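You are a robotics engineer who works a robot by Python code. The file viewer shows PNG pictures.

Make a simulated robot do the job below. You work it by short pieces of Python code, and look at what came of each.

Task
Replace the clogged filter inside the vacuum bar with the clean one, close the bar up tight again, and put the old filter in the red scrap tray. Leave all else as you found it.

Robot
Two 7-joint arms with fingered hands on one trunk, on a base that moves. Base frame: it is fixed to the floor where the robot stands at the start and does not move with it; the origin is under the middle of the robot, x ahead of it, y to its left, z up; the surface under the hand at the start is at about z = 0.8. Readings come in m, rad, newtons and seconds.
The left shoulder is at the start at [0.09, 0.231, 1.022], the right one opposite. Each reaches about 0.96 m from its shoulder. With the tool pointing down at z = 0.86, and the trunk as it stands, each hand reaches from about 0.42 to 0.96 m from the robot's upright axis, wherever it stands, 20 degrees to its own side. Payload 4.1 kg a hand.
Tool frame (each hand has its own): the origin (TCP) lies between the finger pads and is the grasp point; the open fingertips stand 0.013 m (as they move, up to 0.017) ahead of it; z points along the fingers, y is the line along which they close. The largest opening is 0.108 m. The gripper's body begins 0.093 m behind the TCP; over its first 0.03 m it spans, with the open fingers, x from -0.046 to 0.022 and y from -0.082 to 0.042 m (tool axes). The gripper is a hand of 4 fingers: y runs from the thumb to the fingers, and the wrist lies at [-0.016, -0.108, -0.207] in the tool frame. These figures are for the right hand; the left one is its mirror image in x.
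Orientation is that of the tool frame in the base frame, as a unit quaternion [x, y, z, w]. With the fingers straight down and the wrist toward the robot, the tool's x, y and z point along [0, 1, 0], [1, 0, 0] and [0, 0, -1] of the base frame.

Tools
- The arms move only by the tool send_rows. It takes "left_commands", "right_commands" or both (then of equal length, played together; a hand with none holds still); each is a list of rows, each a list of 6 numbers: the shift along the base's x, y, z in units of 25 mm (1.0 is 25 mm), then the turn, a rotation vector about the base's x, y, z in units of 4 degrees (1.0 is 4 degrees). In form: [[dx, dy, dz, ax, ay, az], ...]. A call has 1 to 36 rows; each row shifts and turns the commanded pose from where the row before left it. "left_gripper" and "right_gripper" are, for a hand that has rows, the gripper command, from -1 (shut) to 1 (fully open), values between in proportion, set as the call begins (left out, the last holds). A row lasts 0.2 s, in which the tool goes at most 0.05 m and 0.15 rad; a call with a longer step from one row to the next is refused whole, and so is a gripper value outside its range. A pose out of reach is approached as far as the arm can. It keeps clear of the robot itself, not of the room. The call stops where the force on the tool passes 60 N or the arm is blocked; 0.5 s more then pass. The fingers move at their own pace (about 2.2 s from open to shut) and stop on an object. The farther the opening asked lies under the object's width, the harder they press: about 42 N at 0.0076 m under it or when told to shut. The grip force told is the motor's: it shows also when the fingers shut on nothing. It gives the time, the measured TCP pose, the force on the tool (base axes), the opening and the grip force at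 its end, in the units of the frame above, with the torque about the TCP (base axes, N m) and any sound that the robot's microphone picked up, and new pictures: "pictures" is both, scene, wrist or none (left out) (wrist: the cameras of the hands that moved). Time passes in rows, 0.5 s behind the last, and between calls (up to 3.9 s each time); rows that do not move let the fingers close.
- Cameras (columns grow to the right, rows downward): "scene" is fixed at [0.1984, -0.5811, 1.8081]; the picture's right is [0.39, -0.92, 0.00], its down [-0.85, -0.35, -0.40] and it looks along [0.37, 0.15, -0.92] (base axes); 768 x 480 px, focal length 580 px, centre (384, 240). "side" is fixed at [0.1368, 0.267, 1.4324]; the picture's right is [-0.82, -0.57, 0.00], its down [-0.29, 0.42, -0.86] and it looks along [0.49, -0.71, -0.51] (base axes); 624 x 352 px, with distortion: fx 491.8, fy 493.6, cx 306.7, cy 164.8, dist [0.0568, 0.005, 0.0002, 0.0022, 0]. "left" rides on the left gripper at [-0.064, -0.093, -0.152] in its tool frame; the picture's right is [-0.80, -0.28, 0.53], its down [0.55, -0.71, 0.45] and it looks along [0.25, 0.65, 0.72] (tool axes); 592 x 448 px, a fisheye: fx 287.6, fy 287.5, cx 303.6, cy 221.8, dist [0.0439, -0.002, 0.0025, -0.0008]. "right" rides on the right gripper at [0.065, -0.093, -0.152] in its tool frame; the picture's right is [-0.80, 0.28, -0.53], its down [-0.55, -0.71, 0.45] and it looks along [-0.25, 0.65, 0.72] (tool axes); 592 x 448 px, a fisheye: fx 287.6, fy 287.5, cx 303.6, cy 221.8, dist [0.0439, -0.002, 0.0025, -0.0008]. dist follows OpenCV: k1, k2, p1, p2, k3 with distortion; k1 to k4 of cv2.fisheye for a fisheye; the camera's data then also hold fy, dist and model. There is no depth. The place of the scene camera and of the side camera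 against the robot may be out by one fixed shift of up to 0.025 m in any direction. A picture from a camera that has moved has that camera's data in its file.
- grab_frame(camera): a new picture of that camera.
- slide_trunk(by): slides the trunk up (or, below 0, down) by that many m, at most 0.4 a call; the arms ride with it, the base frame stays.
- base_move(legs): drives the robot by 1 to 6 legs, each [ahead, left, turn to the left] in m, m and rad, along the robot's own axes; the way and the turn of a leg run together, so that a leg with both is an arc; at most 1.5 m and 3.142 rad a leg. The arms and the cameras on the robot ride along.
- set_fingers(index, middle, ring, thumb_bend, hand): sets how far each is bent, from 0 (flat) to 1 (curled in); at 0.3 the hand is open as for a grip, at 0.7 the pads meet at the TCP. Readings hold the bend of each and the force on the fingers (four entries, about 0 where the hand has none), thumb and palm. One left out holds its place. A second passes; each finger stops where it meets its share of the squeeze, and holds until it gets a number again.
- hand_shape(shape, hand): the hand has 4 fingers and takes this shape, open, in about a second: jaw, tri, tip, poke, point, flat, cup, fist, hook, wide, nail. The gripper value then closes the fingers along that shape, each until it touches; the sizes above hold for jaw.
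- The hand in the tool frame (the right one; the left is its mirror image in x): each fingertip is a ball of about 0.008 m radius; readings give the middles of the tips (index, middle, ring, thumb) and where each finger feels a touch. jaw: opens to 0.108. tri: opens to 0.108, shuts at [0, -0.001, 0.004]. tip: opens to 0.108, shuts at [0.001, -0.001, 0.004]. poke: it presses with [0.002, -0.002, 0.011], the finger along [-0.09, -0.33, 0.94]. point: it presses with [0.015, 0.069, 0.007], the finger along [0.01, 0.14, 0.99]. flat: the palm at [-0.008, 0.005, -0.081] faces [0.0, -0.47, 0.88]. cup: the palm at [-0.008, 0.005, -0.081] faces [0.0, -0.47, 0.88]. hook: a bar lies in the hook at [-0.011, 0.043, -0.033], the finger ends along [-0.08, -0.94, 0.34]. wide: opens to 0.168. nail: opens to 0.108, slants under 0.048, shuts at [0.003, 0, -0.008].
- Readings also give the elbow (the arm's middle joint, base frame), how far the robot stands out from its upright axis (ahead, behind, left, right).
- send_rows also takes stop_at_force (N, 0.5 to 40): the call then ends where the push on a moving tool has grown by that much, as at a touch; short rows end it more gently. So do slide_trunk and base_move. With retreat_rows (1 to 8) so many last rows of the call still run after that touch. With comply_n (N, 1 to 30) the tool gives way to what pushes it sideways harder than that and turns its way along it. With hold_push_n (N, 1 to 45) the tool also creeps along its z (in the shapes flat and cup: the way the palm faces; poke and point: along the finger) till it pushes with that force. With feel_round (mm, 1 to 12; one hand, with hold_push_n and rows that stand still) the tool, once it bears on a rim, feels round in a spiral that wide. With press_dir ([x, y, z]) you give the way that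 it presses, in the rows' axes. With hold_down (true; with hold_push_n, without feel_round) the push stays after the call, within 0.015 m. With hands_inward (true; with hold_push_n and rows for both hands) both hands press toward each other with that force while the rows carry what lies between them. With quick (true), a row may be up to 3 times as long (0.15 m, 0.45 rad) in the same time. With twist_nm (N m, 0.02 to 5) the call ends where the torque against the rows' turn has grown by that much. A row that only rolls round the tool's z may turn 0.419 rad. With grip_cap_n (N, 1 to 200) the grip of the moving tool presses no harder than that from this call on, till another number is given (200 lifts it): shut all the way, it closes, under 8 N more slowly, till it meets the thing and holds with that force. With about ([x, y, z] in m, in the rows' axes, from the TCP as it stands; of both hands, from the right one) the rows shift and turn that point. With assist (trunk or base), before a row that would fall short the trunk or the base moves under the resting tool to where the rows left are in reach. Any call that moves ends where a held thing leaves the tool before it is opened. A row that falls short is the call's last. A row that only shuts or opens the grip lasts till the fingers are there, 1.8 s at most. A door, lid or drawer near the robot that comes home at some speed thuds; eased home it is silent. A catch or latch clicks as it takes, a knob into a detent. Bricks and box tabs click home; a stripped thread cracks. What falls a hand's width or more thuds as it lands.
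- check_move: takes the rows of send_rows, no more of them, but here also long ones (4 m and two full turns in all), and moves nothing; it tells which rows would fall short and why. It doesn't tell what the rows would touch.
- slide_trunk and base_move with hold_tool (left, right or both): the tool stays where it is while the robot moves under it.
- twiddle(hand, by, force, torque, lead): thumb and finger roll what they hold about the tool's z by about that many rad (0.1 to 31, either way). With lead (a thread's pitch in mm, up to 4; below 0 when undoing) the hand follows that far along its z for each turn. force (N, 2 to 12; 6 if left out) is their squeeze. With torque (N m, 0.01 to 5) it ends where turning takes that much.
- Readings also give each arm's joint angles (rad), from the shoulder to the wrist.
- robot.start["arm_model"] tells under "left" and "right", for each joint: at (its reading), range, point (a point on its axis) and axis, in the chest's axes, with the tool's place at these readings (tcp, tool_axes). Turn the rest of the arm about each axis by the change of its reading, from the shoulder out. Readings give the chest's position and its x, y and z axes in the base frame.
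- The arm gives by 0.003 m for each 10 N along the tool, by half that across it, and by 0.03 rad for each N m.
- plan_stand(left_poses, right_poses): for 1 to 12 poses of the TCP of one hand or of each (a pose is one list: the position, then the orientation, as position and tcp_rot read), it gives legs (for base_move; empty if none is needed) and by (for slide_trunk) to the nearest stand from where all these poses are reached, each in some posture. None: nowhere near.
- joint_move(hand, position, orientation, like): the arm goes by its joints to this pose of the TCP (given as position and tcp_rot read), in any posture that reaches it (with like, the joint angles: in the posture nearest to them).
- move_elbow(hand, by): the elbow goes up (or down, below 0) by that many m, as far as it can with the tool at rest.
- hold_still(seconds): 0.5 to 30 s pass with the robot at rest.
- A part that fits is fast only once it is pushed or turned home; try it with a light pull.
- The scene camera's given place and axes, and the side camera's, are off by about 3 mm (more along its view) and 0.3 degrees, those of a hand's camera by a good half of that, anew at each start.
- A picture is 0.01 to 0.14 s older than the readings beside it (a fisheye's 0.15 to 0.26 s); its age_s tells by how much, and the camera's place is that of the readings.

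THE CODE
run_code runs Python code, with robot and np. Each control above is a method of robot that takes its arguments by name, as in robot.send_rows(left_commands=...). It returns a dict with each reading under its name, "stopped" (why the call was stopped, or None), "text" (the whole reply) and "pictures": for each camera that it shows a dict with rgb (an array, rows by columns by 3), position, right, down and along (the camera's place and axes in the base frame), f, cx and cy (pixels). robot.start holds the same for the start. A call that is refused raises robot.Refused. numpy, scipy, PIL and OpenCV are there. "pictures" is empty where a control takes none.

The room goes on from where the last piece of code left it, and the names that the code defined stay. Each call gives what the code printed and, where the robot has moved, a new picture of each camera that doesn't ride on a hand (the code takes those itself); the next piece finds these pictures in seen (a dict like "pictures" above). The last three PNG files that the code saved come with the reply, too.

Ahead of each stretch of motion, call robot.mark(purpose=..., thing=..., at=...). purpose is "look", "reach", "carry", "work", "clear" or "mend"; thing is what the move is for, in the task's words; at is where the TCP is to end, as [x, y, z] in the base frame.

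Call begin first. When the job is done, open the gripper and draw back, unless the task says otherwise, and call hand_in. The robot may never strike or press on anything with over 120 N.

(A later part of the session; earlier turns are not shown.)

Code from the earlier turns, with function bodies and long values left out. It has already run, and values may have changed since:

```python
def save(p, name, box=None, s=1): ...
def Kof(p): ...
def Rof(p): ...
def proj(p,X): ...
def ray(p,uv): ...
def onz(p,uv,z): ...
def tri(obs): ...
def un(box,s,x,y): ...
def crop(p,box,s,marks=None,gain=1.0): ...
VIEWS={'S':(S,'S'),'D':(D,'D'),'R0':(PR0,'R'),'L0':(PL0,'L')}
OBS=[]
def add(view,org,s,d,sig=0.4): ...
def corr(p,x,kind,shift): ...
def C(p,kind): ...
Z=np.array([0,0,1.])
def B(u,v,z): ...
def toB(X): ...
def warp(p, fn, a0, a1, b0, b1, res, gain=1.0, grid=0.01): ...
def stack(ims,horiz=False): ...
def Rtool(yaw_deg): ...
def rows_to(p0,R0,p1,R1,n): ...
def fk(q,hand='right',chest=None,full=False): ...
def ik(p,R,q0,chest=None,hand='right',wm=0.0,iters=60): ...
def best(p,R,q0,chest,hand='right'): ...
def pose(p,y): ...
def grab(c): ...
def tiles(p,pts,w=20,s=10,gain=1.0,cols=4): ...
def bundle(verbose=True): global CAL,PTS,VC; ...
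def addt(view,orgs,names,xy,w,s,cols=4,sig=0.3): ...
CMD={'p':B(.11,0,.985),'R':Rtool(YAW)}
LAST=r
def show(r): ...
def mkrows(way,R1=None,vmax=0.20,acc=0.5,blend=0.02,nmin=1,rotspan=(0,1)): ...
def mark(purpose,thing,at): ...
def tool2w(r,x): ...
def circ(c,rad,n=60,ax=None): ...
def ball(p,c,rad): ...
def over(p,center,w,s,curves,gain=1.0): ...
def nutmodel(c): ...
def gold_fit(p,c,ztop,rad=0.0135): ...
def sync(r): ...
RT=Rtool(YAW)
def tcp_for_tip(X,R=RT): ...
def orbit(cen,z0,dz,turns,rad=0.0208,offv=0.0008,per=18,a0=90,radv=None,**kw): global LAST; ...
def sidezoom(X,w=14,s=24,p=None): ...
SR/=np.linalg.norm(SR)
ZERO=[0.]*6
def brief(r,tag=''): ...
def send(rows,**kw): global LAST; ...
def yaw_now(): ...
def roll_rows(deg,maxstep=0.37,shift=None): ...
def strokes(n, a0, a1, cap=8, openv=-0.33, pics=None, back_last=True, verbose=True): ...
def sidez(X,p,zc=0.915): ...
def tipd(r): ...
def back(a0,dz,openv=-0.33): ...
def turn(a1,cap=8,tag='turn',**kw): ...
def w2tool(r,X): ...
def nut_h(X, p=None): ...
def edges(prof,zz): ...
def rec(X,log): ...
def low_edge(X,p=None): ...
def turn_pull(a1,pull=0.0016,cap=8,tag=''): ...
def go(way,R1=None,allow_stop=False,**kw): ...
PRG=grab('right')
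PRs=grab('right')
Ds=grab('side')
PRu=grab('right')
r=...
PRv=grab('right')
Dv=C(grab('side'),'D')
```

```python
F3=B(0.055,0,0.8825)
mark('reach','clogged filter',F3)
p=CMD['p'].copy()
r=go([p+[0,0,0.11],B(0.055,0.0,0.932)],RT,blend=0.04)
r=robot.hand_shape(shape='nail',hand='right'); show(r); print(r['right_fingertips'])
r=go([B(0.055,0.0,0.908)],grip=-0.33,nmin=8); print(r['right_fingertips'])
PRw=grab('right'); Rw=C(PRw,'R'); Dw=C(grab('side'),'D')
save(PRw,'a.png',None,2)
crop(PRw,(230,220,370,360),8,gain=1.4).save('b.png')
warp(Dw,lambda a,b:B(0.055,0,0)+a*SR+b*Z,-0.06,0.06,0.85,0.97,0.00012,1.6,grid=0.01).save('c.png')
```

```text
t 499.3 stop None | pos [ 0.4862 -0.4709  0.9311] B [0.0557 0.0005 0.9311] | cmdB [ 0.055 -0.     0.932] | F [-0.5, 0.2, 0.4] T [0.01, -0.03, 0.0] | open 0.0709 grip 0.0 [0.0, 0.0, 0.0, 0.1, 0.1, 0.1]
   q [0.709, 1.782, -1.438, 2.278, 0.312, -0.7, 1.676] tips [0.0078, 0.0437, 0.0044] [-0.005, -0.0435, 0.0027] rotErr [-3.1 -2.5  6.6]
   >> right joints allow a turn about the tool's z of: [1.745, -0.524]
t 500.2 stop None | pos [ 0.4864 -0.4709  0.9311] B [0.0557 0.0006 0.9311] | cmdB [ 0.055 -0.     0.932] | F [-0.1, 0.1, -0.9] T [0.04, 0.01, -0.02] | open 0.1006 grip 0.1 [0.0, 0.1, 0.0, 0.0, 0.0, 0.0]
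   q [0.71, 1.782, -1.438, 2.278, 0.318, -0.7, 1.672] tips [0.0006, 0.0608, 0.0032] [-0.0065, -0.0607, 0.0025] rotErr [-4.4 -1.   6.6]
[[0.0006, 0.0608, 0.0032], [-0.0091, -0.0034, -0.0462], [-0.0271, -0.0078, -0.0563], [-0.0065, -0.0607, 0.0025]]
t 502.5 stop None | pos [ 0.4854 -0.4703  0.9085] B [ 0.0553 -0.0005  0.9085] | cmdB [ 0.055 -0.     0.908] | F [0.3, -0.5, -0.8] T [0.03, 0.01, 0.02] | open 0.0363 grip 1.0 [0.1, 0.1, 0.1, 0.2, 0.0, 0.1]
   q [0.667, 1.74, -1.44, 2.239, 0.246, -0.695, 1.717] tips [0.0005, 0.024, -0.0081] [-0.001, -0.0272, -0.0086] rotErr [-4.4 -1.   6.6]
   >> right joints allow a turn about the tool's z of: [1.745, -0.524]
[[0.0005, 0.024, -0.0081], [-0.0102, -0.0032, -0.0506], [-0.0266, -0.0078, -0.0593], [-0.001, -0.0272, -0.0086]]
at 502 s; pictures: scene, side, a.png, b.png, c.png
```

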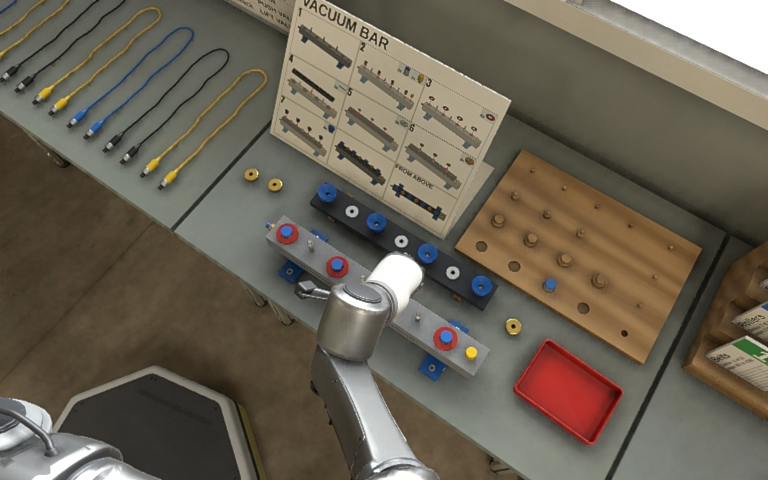

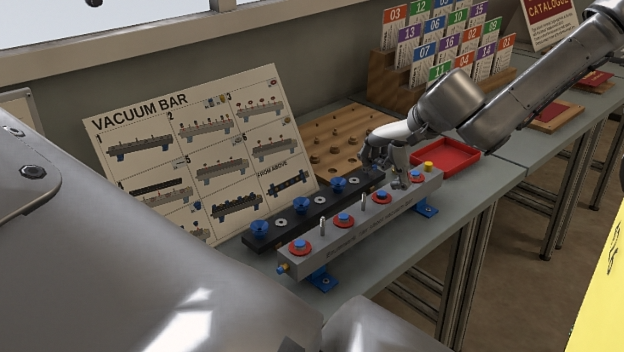

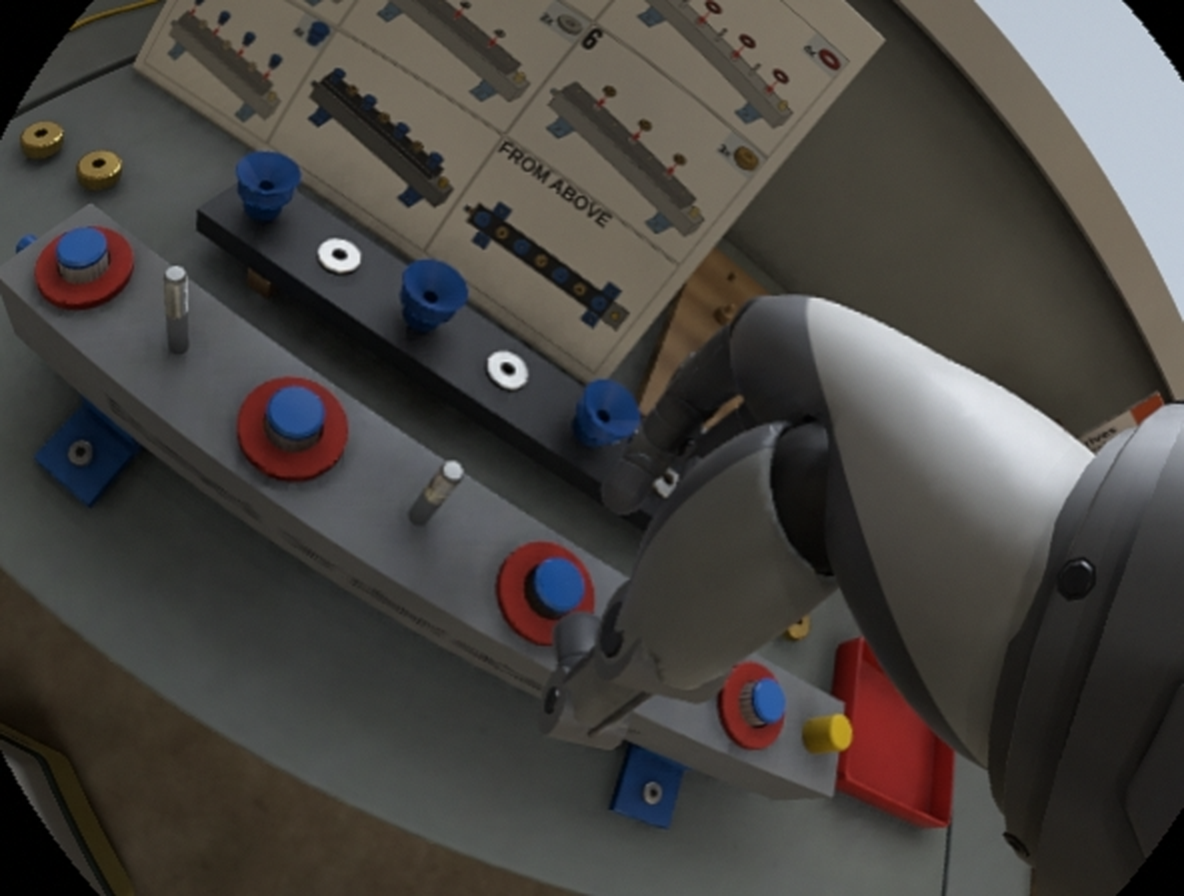

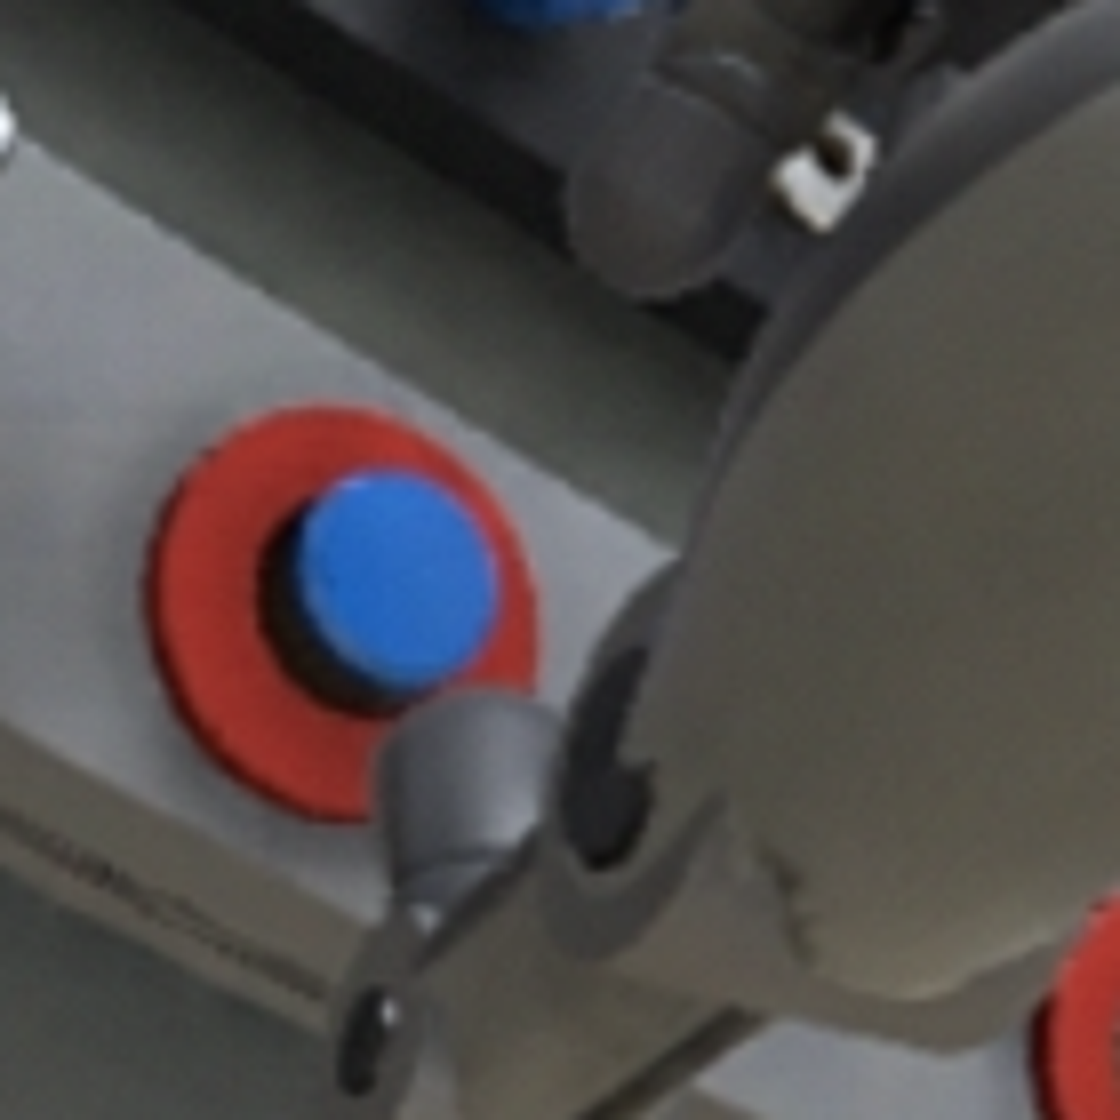

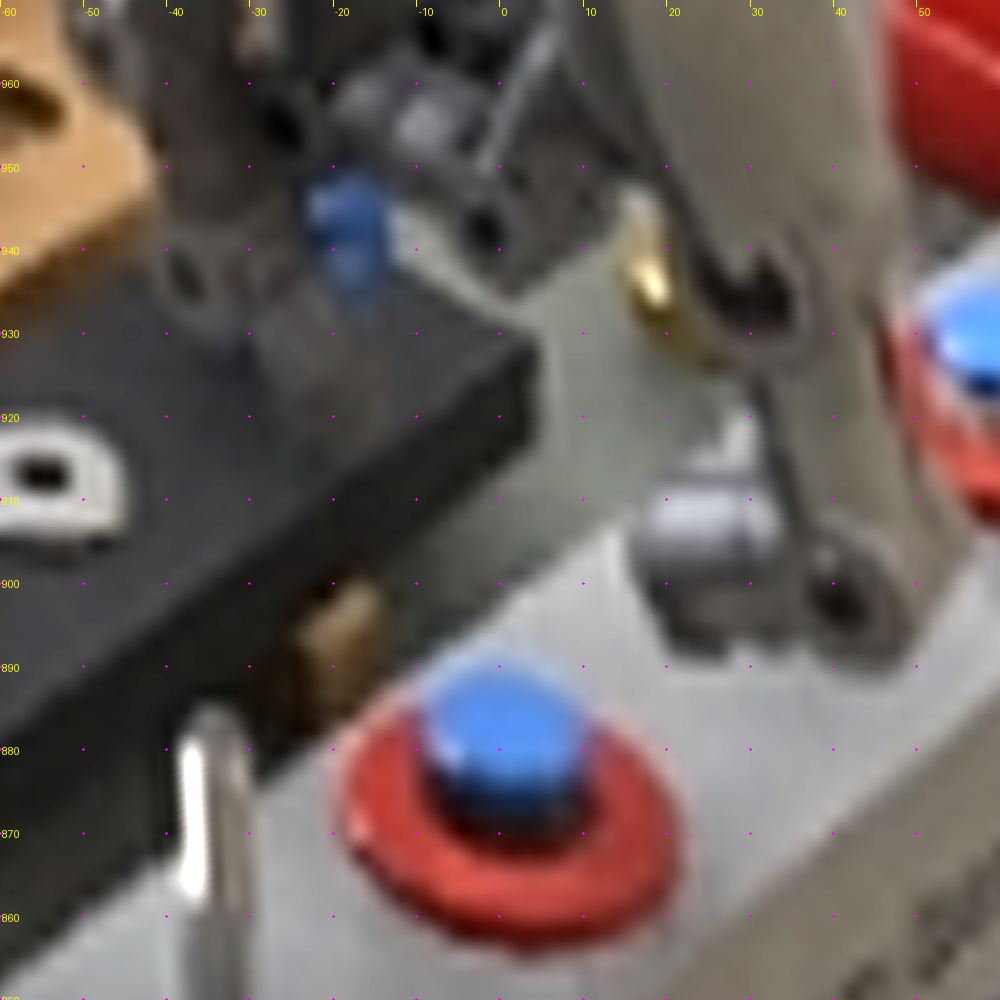

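```python
VIEWS['Rw']=(PRw,'R')
add('Rw',(230,220),8,dict(f3=(398,578)))
add('Rw',(0,0),2,dict(n1=(175,274),n2=(453,470),f1=(83,245),f2=(296,411),f4=(768,702),plug=(837,733),boltL=(80,452),boltR=(653,792),inut=(746,157),iseal=(828,58),iwash=(568,22),icup=(317,34),cardTR=(885,39),pk2=(41,133),pk1=(98,163)),0.5)
def addw(view,cam,name,X): OBS.append((view,name,proj(cam,X)[0],0.4))
for nm,u,(a,b) in [('f1',-.165,(0.0000,0.8838)),('f2',-.055,(0.0,0.8838)),('f3',.055,(0.0008,0.8832))]:
    addw('D',Dv,nm,B(u,0,0)+a*SR+b*Z)
Sw=grab('scene')
im,orgs=tiles(C(Sw,'S'),[B(-.165,0,.883),B(-.055,0,.883),B(.165,0,.883),PTS['n1'],B(-.325,.08,.814),B(-.275,.087,.814),B(.25,.1,.814),PTS['filt']],w=14,s=12); im.save('a.png'); print(orgs)
sd=bundle(False)
for n in ['n1','n2','n3','f1','f2','f3','filt','h1','h2']: print(n,toB(PTS[n]),sd[n]*1000)
print(CAL['R'])
Rw=C(PRw,'R'); X=onz(Rw,un((230,220),8,398,578),PTS['f3'][2]); print('tool',w2tool(LAST,X),toB(X))
warp(Rw,lambda a,b:B(a,b,0.8725),0.025,0.085,-0.03,0.03,0.00007,1.4,grid=0.005).save('b.png')
```

```text
[(272, 217), (323, 250), (433, 322), (295, 227), (238, 159), (260, 169), (500, 312), (536, 269)]
n1 [-0.1095 -0.0004  0.9084] [0.7577 0.7989 1.341 ]
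n2 [ 0.0005 -0.0009  0.9085] [0.7719 0.7479 1.3754]
n3 [ 0.1109 -0.0007  0.9075] [0.9169 0.8983 1.7381]
f1 [-0.1644  0.0008  0.8825] [0.9551 0.9892 1.5196]
f2 [-0.0544 -0.0004  0.8827] [0.969  0.8399 1.6381]
f3 [ 0.0553 -0.0018  0.8831] [1.0939 1.1986 2.1216]
filt [0.265  0.1987 0.8325] [1.1325 1.3697 1.8861]
h1 [0.1259 0.1984 0.8148] [1.0704 1.0372 1.7735]
h2 [0.1956 0.1974 0.8158] [1.0913 1.193  1.829 ]
[ 0.0008 -0.     -0.0004  0.001  -0.0007 -0.0014]
tool [ 0.     -0.0025  0.0254] [ 0.0554 -0.0029  0.8831]
at 502 s; pictures: a.png, b.png
```

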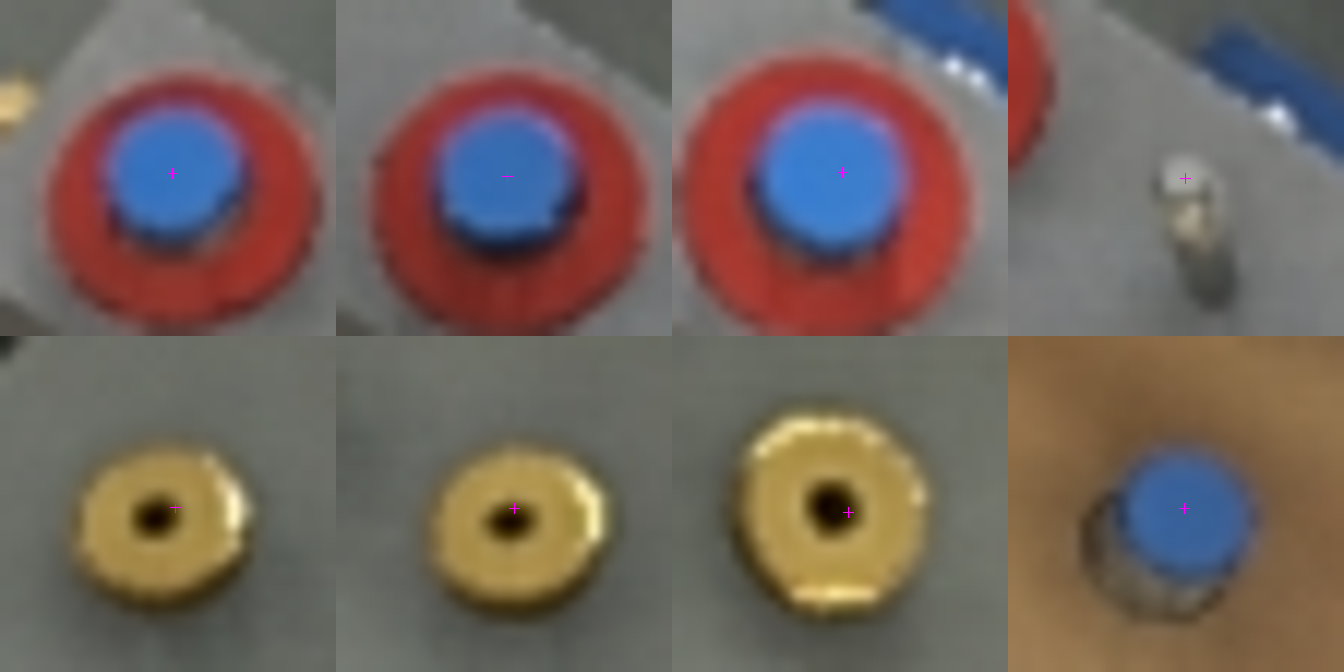

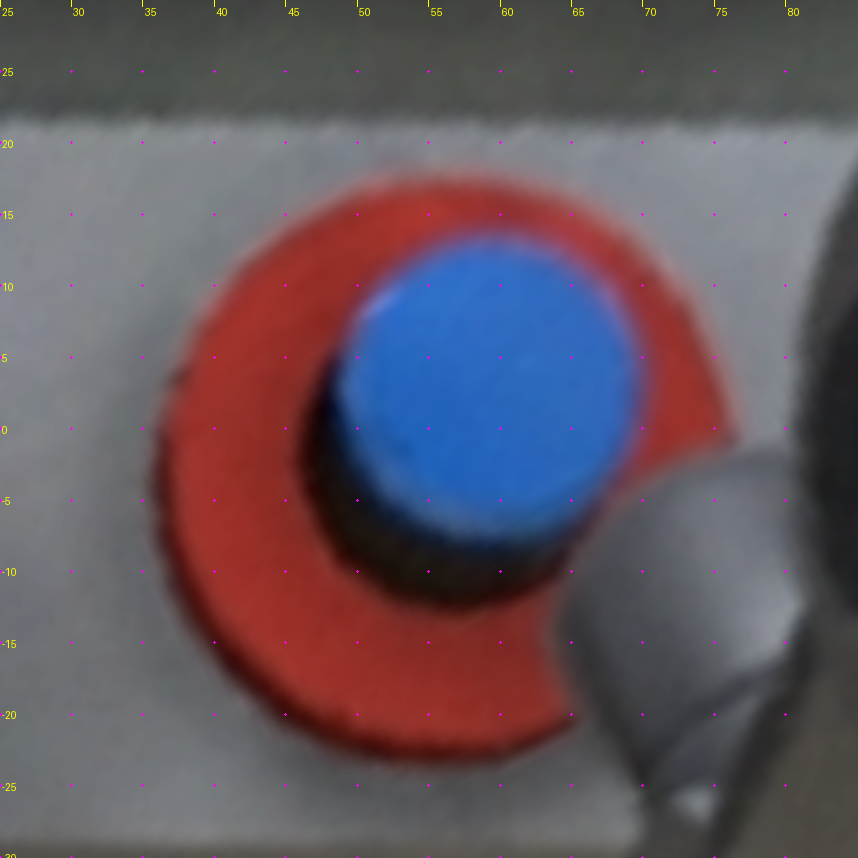

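```python
addt('S',[(272,217),(323,250),(433,322),(295,227),(238,159),(260,169),(500,312),(536,269)],['f1','f2','f4',None,'pk2','pk1','pk3','filt'],[(174,171),(507,170),(833,174),None,(156,516),(511,521),(833,507),(1188,511)],14,12)
r=go([B(0.0552,-0.0008,0.883)],grip=-0.45,nmin=4)
r=go([B(0.0552,-0.0008,0.866)],vmax=0.012,stop_at_force=2.0); print(r['right_fingertips'])
PRx=grab('right'); Dx=C(grab('side'),'D')
crop(PRx,(240,220,370,350),8,gain=1.4).save('b.png')
warp(Dx,lambda a,b:B(0.055,0,0)+a*SR+b*Z,-0.06,0.06,0.84,0.92,0.0001,1.6,grid=0.01).save('c.png')
```

```text
t 503.8 stop None | pos [ 0.4862 -0.4697  0.8822] B [0.0546 0.0002 0.8822] | cmdB [ 0.0552 -0.0008  0.883 ] | F [-0.5, -1.1, 0.9] T [0.01, 0.01, -0.03] | open 0.0297 grip 0.1 [0.0, 0.0, 0.0, 0.0, 0.0, 0.0]
   q [0.62, 1.689, -1.438, 2.192, 0.176, -0.689, 1.759] tips [0.0001, 0.0227, -0.0081] [-0.0001, -0.0225, -0.0083] rotErr [-4.4 -1.   6.6]
   >> right joints allow a turn about the tool's z of: [1.745, -0.698]
t 505.8 stop stopped in row 7 (right hand): the force on the tool changed by as much as was asked; the commanded pose now lies on the row's line, as far along as the tool got | pos [ 0.4852 -0.4699  0.876 ] B [ 0.055  -0.0007  0.876 ] | cmdB [ 0.055  -0.0007  0.876 ] | F [-0.2, 0.4, -0.5] T [0.02, 0.01, 0.03] | open 0.0297 grip 0.0 [0.1, 0.0, 0.0, 0.1, 0.0, 0.1]
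   q [0.606, 1.679, -1.435, 2.18, 0.157, -0.688, 1.77] tips [0.0001, 0.0227, -0.0081] [-0.0001, -0.0225, -0.0083] rotErr [-4.4 -1.   6.6]
   >> right joints allow a turn about the tool's z of: [1.745, -6.283]
   >> stopped in row 7 (right hand): the force on the tool changed by as much as was asked; the commanded pose now lies on the row's line, as far along as the tool got
[[0.0001, 0.0227, -0.0081], [-0.0102, -0.0032, -0.0506], [-0.0264, -0.0074, -0.0601], [-0.0001, -0.0225, -0.0083]]
at 506 s; pictures: scene, side, b.png, c.png
```

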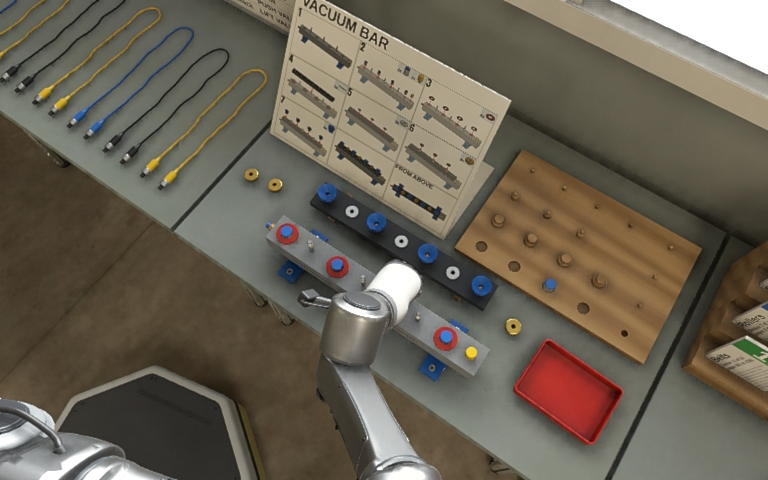

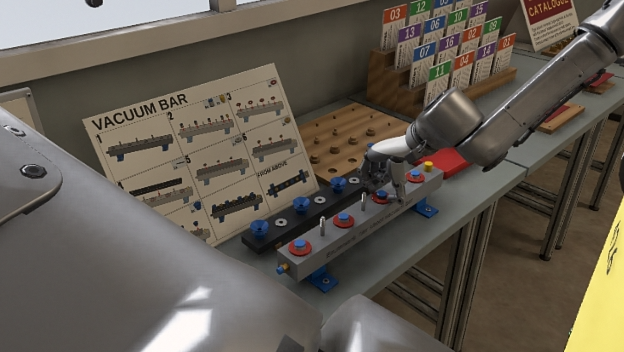

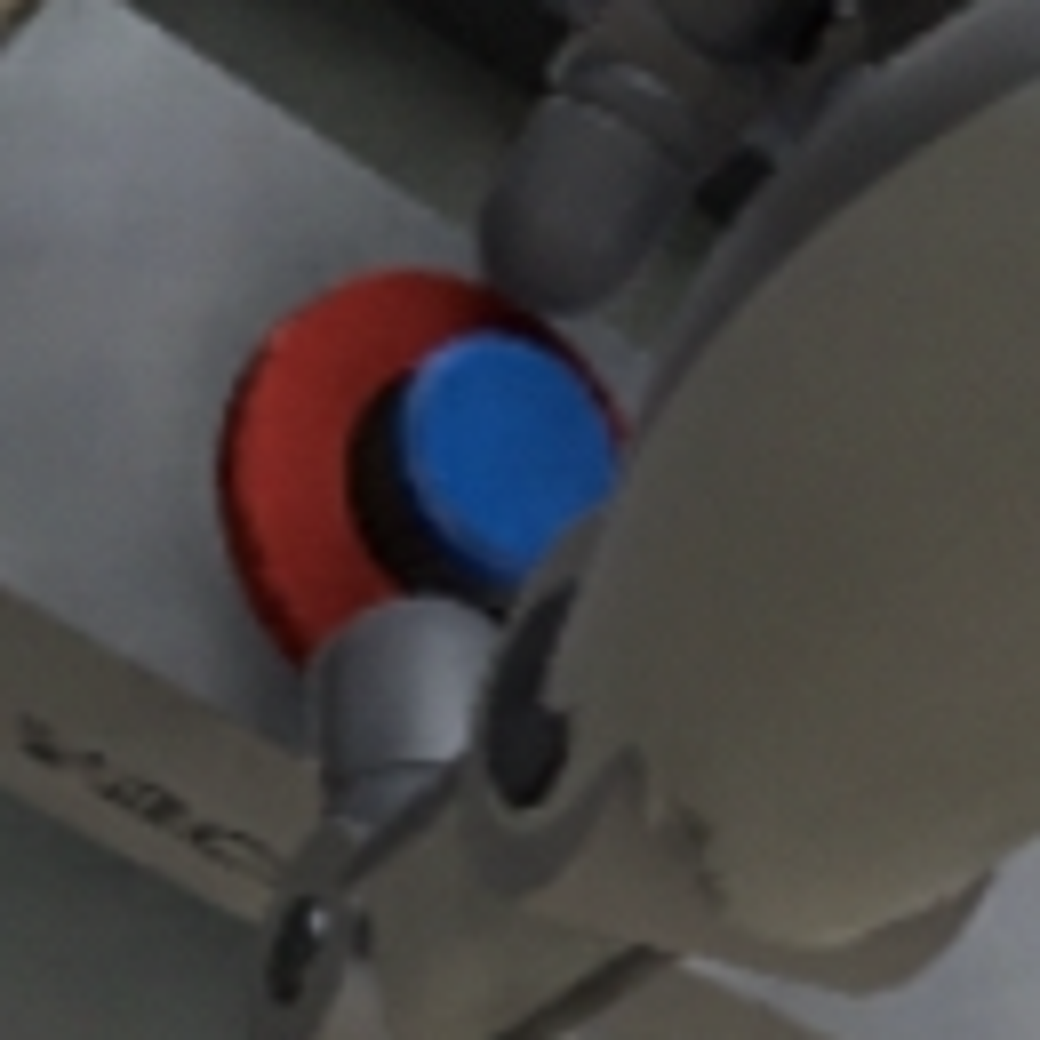

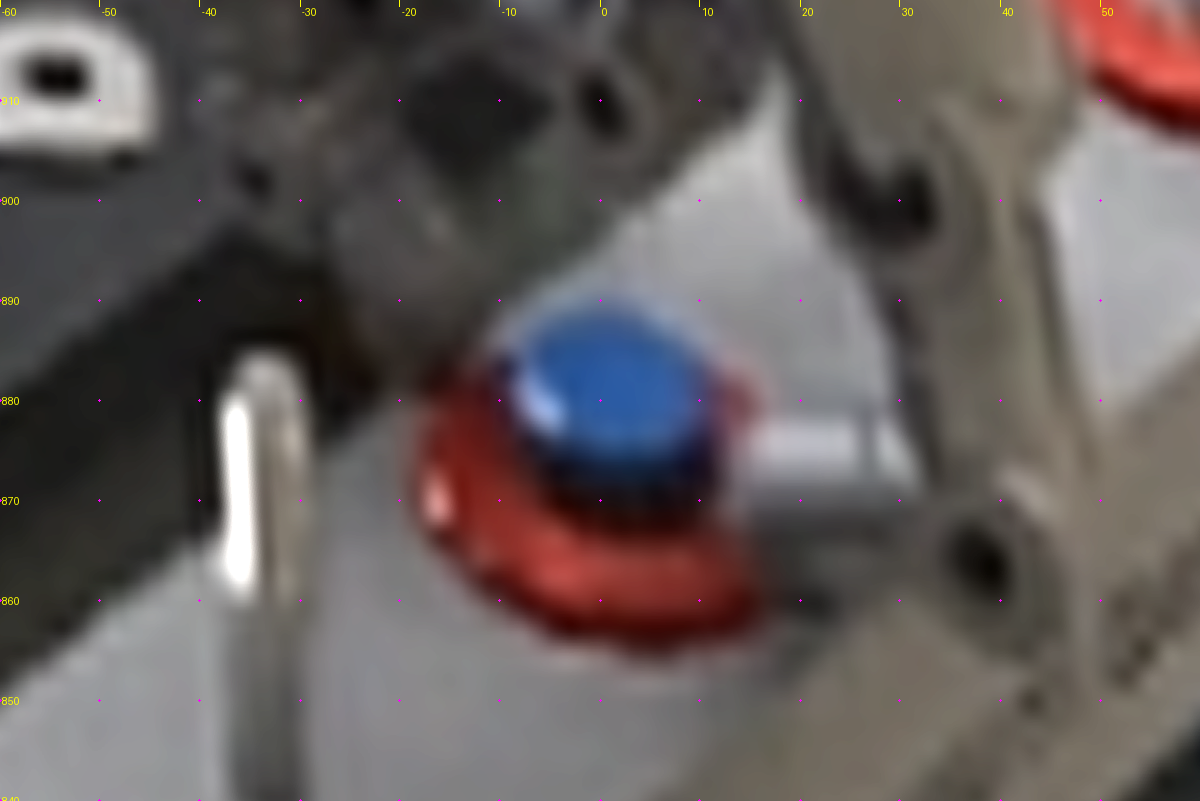

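```python
r=send([ZERO]*4,hold_push_n=2); sync(r); CMD['R']=RT; show(r)
```

```text
t 506.7 stop None | pos [ 0.4849 -0.4704  0.8753] B [ 0.0555 -0.0009  0.8753] | cmdB [ 0.0555 -0.0009  0.8753] | F [-0.1, 0.8, 2.3] T [0.02, 0.02, 0.02] | open 0.0303 grip 0.1 [0.6, 0.1, 0.1, 0.0, 1.9, 0.1]
   q [0.602, 1.676, -1.435, 2.178, 0.154, -0.688, 1.772] tips [0.0001, 0.0227, -0.0081] [-0.0001, -0.0225, -0.0083] rotErr [-4.4 -1.   6.6]
   >> right_mean force: [-0.06, -0.08, 0.91]
   >> right_touch: [[-0.0043, 0.019, 0.0004], -, -, [0.0001, -0.0193, -0.0001]]
   >> right joints allow a turn about the tool's z of: [1.745, -6.283]
at 507 s; pictures: scene, side
```

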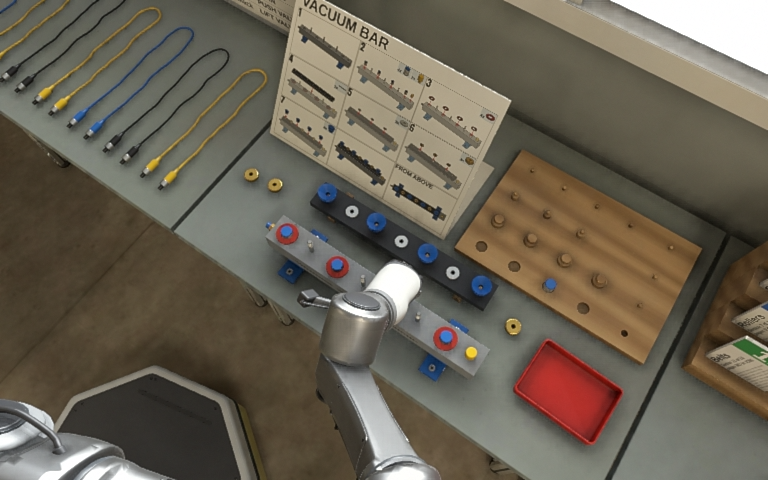

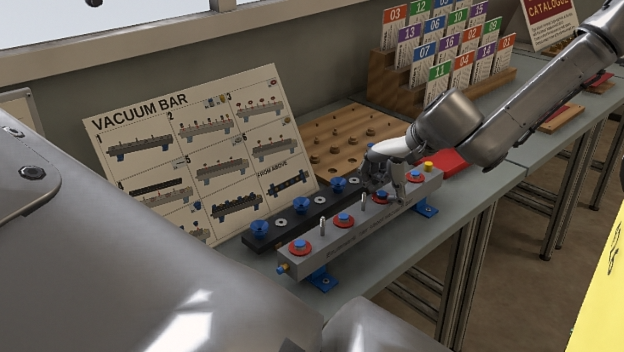

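```python
r=send([ZERO]*4,right_gripper=-1.0,grip_cap_n=8,hold_push_n=1.5); sync(r); CMD['R']=RT; show(r); print(r['right_fingertips'])
PRy=grab('right'); Dy=C(grab('side'),'D')
crop(PRy,(240,220,370,350),8,gain=1.4).save('b.png')
warp(Dy,lambda a,b:B(0.055,0,0)+a*SR+b*Z,-0.06,0.06,0.84,0.92,0.0001,1.6,grid=0.01).save('c.png')
```

```text
t 508.3 stop stopped in row 4 (right hand): the held thing left the tool; the commanded pose is now the measured one | pos [ 0.4868 -0.4698  0.8747] B [0.0545 0.0008 0.8747] | cmdB [0.0545 0.0008 0.8747] | F [2.2, 0.1, 0.5] T [-0.02, -0.06, 0.05] | open 0.0225 grip 7.9 [7.2, 0.1, 0.0, 0.0, 5.2, 0.0]
   q [0.602, 1.677, -1.433, 2.178, 0.152, -0.689, 1.772] tips [0.0015, 0.0209, -0.0072] [0.0008, -0.0153, -0.0096] rotErr [-3.1 -2.5  6.6]
   >> right_mean force: [-0.38, -0.05, 1.7]
   >> right_touch: [[-0.0023, 0.0176, 0.0007], -, -, [-0.0001, -0.0098, -0.0077]]
   >> right joints allow a turn about the tool's z of: [1.745, -6.283]
   >> stopped in row 4 (right hand): the held thing left the tool; the commanded pose is now the measured one
[[0.0015, 0.0209, -0.0072], [-0.0092, -0.0039, -0.0575], [-0.0262, -0.0067, -0.0665], [0.0008, -0.0153, -0.0096]]
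at 509 s; pictures: scene, side, b.png, c.png
```

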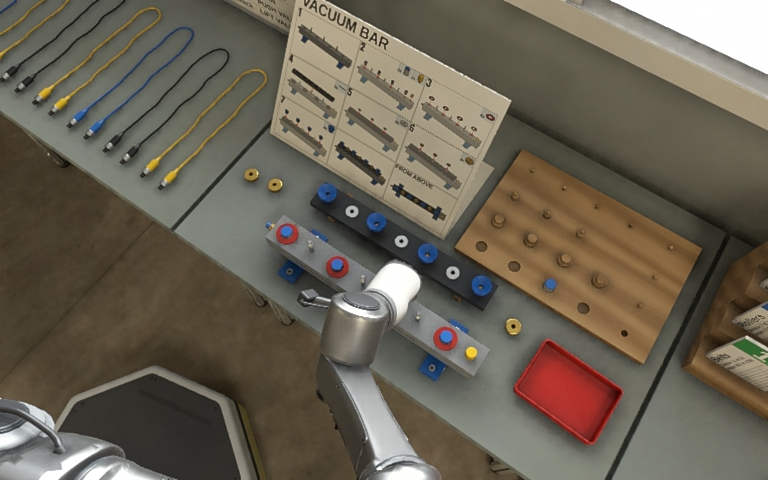

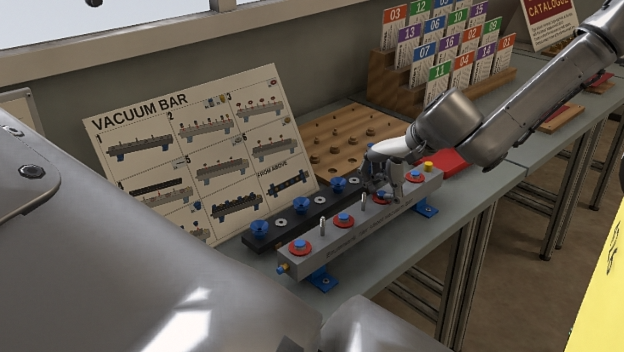

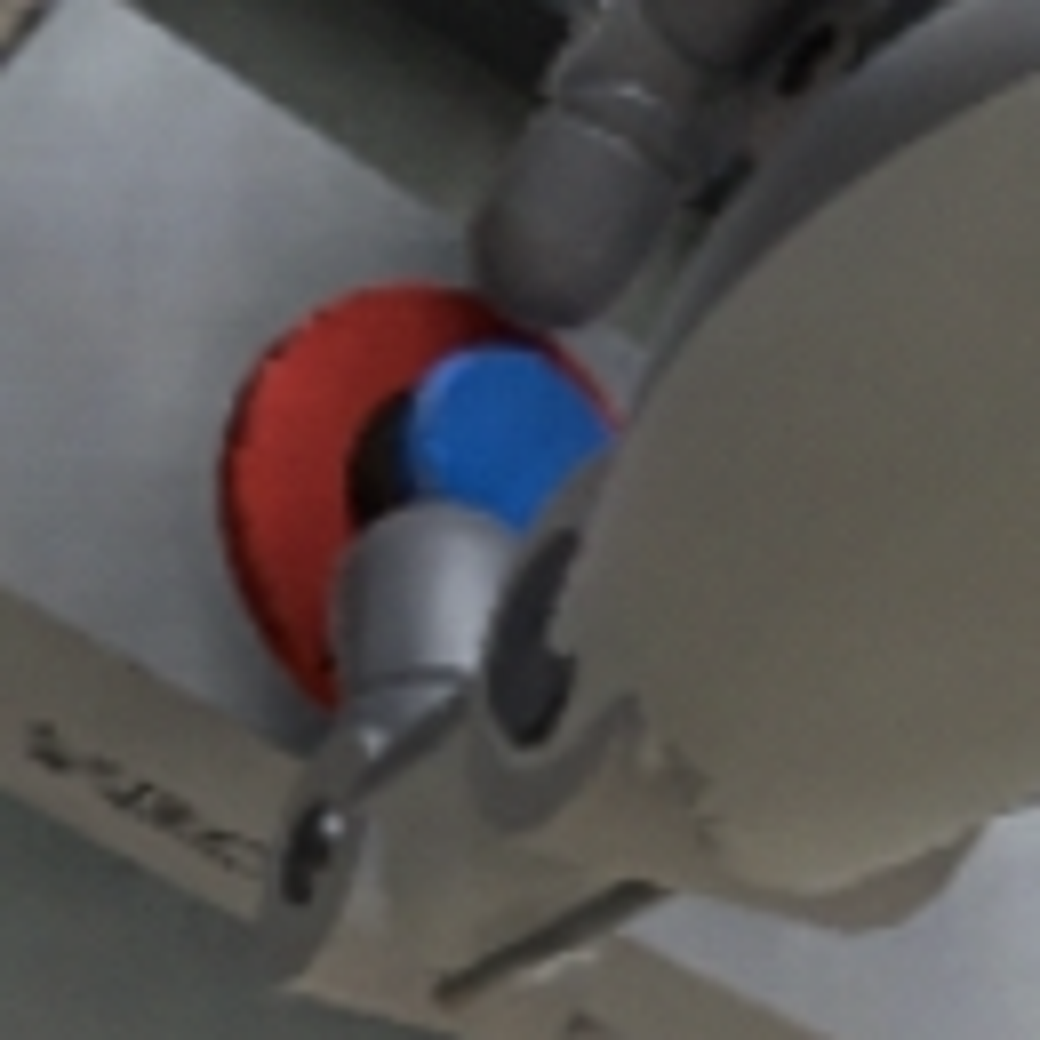

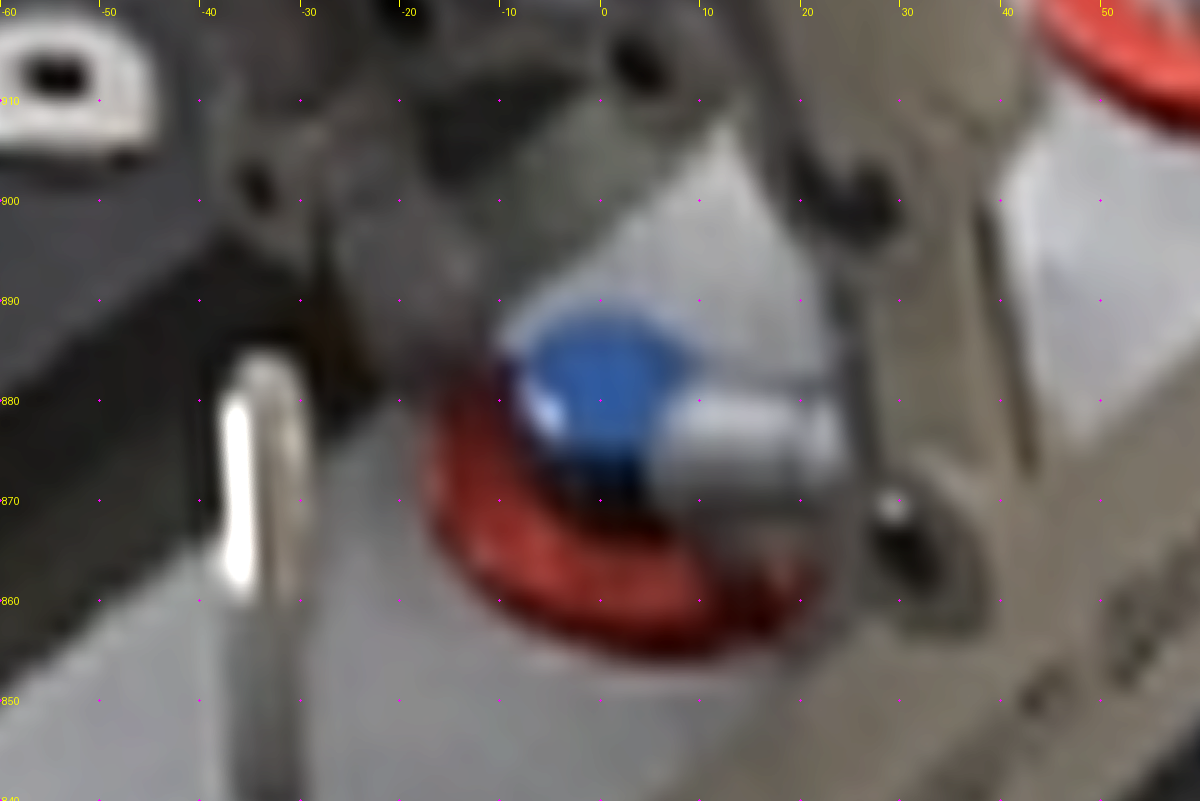

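```python
mark('mend','clogged filter',B(0.0552,-0.0008,0.876))
r=send([ZERO],right_gripper=-0.47); brief(r)
CMD['p']=np.array(r['right_position'])
tg=B(0.0552,-0.0008,0.8765)
d=(tg-B(0.0550,0.0,0.8750))
r=send([list(map(float,np.r_[d/0.025,0,0,0]))]); brief(r); print(r['right_fingertips'], r.get('right_touch'))
r=send([ZERO]*2,right_gripper=-1.0,grip_cap_n=4); show(r)
PRy=grab('right'); Dy=C(grab('side'),'D')
crop(PRy,(240,220,370,350),8,gain=1.4).save('b.png')
warp(Dy,lambda a,b:B(0.055,0,0)+a*SR+b*Z,-0.06,0.06,0.84,0.92,0.0001,1.6,grid=0.01).save('c.png')
```

```text
t510.2 B(53.9,-1.0,875.7) F(0.1,-0.3,1.5) Tz0.00 open27.0 ff0.1,0.2 rot[-4. -1.  7.] 
 t510.9 B(54.8,-0.7,875.4) F(-0.1,0.6,-0.1) Tz-0.04 open27.0 ff0.1,0.0 rot[-4. -1.  7.] 
[[0.0012, 0.0227, -0.0073], [-0.0092, -0.0038, -0.0611], [-0.0273, -0.0063, -0.0694], [-0.0002, -0.0194, -0.0093]] None
t 512.2 stop None | pos [ 0.4858 -0.47    0.8754] B [ 0.0549 -0.0001  0.8754] | cmdB [ 0.0541 -0.0018  0.8772] | F [0.6, -0.9, -0.6] T [0.04, -0.02, -0.03] | open 0.0209 grip 4.3 [4.2, 0.0, 0.0, 0.1, 2.7, 0.0]
   q [0.604, 1.679, -1.433, 2.18, 0.155, -0.688, 1.772] tips [0.0017, 0.0219, -0.0079] [0.0013, -0.0159, -0.0093] rotErr [-4.4 -1.   6.6]
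   >> right_mean force: [0.58, -0.28, -0.02]
   >> right_touch: [[-0.0002, 0.0186, 0.001], -, -, [-0.0006, -0.0085, -0.0087]]
   >> right joints allow a turn about the tool's z of: [1.745, -6.283]
at 513 s; pictures: scene, side, b.png, c.png
```

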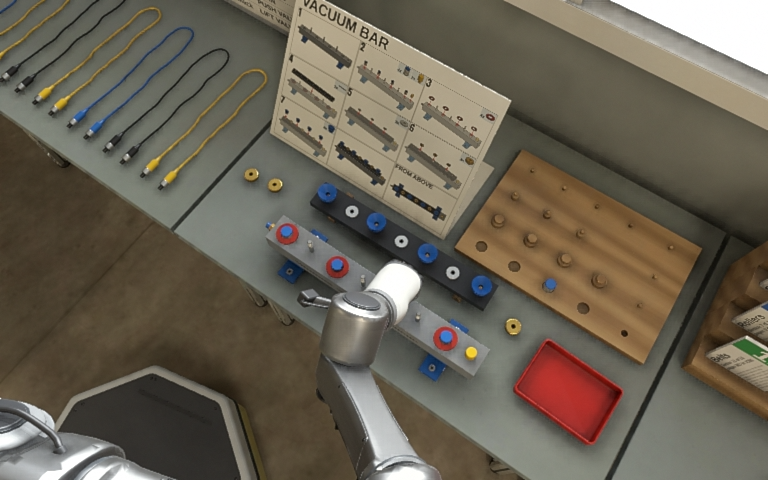

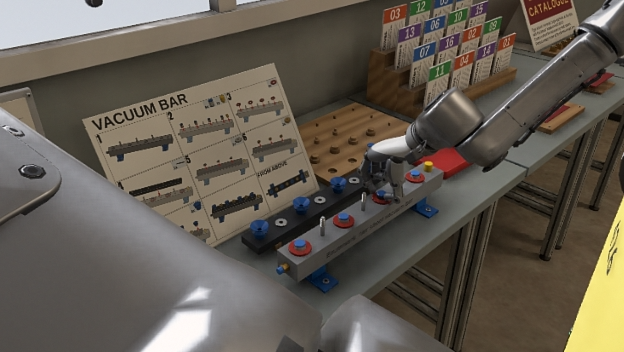

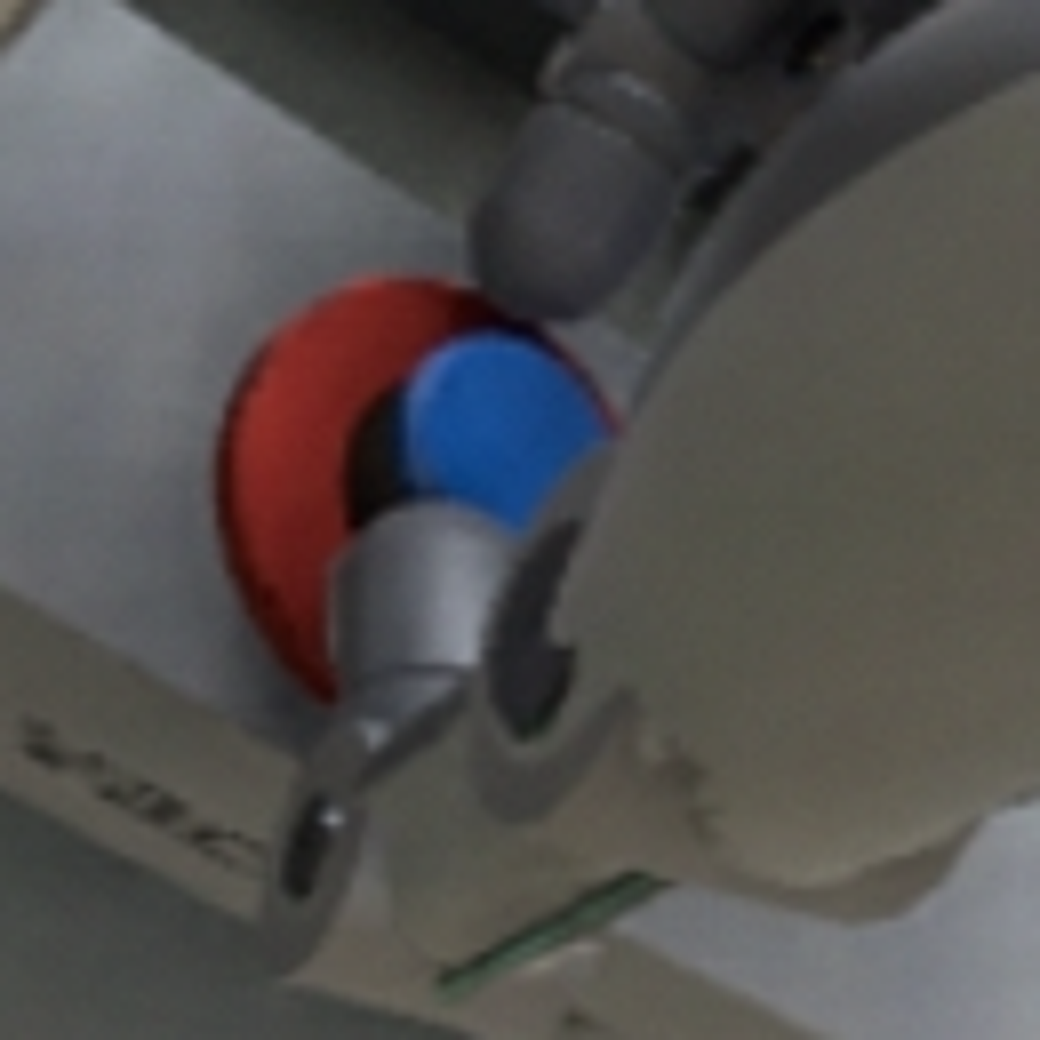

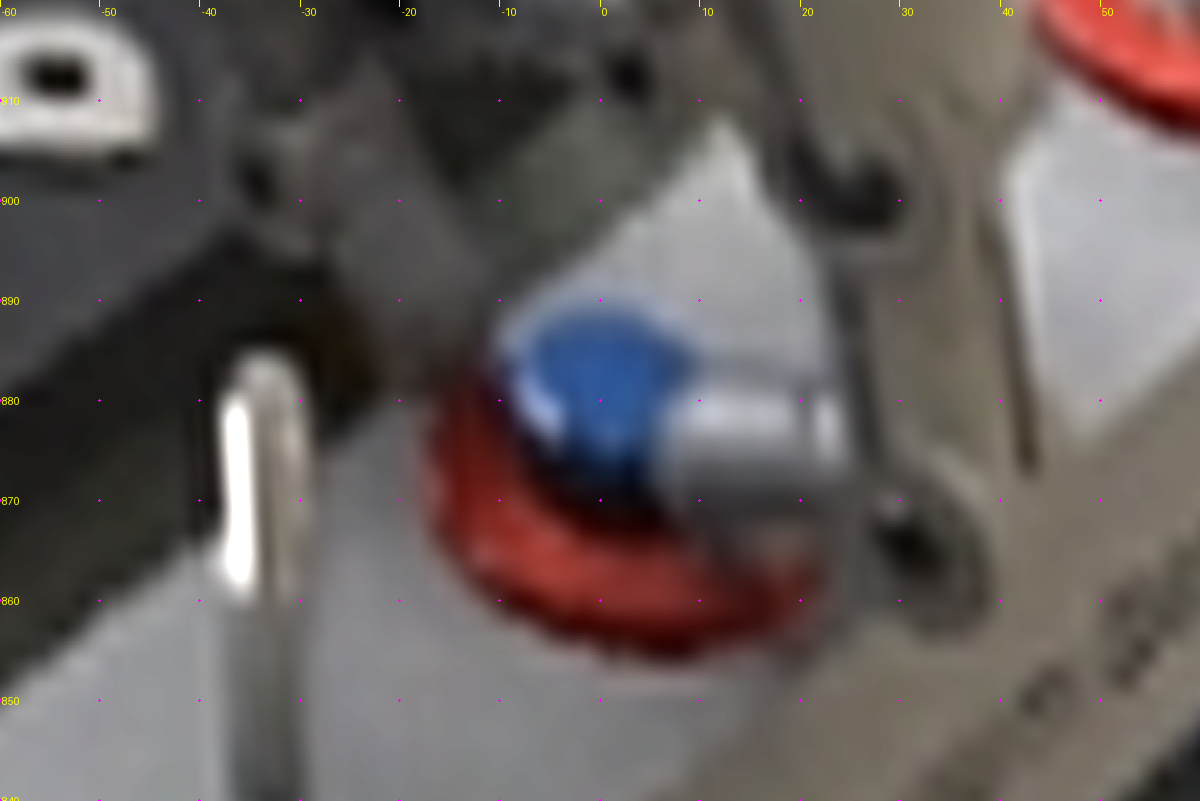

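```python
mark('mend','clogged filter',B(0.055,-0.0003,0.886))
r=send([ZERO],right_gripper=-0.40); brief(r)
r=go([B(0.055,-0.0003,0.893)],nmin=3,allow_stop=True)
if r['stopped']: r=go([B(0.055,-0.0003,0.893)],nmin=3)
r=robot.hand_shape(shape='tip',hand='right')
r=send([ZERO],right_gripper=-0.47); show(r)
PRy=grab('right'); Dy=C(grab('side'),'D')
crop(PRy,(240,220,370,350),8,gain=1.4).save('b.png')
warp(Dy,lambda a,b:B(0.055,0,0)+a*SR+b*Z,-0.06,0.06,0.84,0.92,0.0001,1.6,grid=0.01).save('c.png')
```

```text
t514.2 B(54.9,-0.5,875.4) F(-0.3,0.8,0.1) Tz0.02 open31.6 ff0.0,0.1 rot[-4. -1.  7.] 
t 515.1 stop None | pos [ 0.4846 -0.4714  0.8907] B [ 0.0565 -0.001   0.8907] | cmdB [ 0.055  -0.0003  0.893 ] | F [0.8, -0.4, 0.0] T [-0.01, -0.01, -0.05] | open 0.0316 grip 0.1 [0.1, 0.0, 0.0, 0.0, 0.0, 0.0]
   q [0.623, 1.71, -1.426, 2.208, 0.201, -0.688, 1.742] tips [0.0014, 0.0233, -0.0073] [0.0004, -0.0232, -0.0082] rotErr [-4.4 -1.   6.6]
   >> right joints allow a turn about the tool's z of: [1.745, -0.698]
t 518.6 stop None | pos [ 0.4858 -0.4712  0.8916] B [0.0561 0.0001 0.8916] | cmdB [ 0.055  -0.0003  0.893 ] | F [0.3, 0.5, 0.1] T [0.02, 0.0, -0.01] | open 0.0314 grip 0.0 [0.0, 0.1, 0.0, 0.0, 0.0, 0.0]
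   q [0.627, 1.71, -1.426, 2.208, 0.204, -0.688, 1.74] tips [0.0006, 0.0223, 0.0034] [-0.0012, -0.0241, 0.004] rotErr [-4.4 -1.   6.6]
   >> right_mean force: [-0.01, 0.02, 0.0]
   >> right joints allow a turn about the tool's z of: [1.745, -0.698]
at 519 s; pictures: scene, side, b.png, c.png
```

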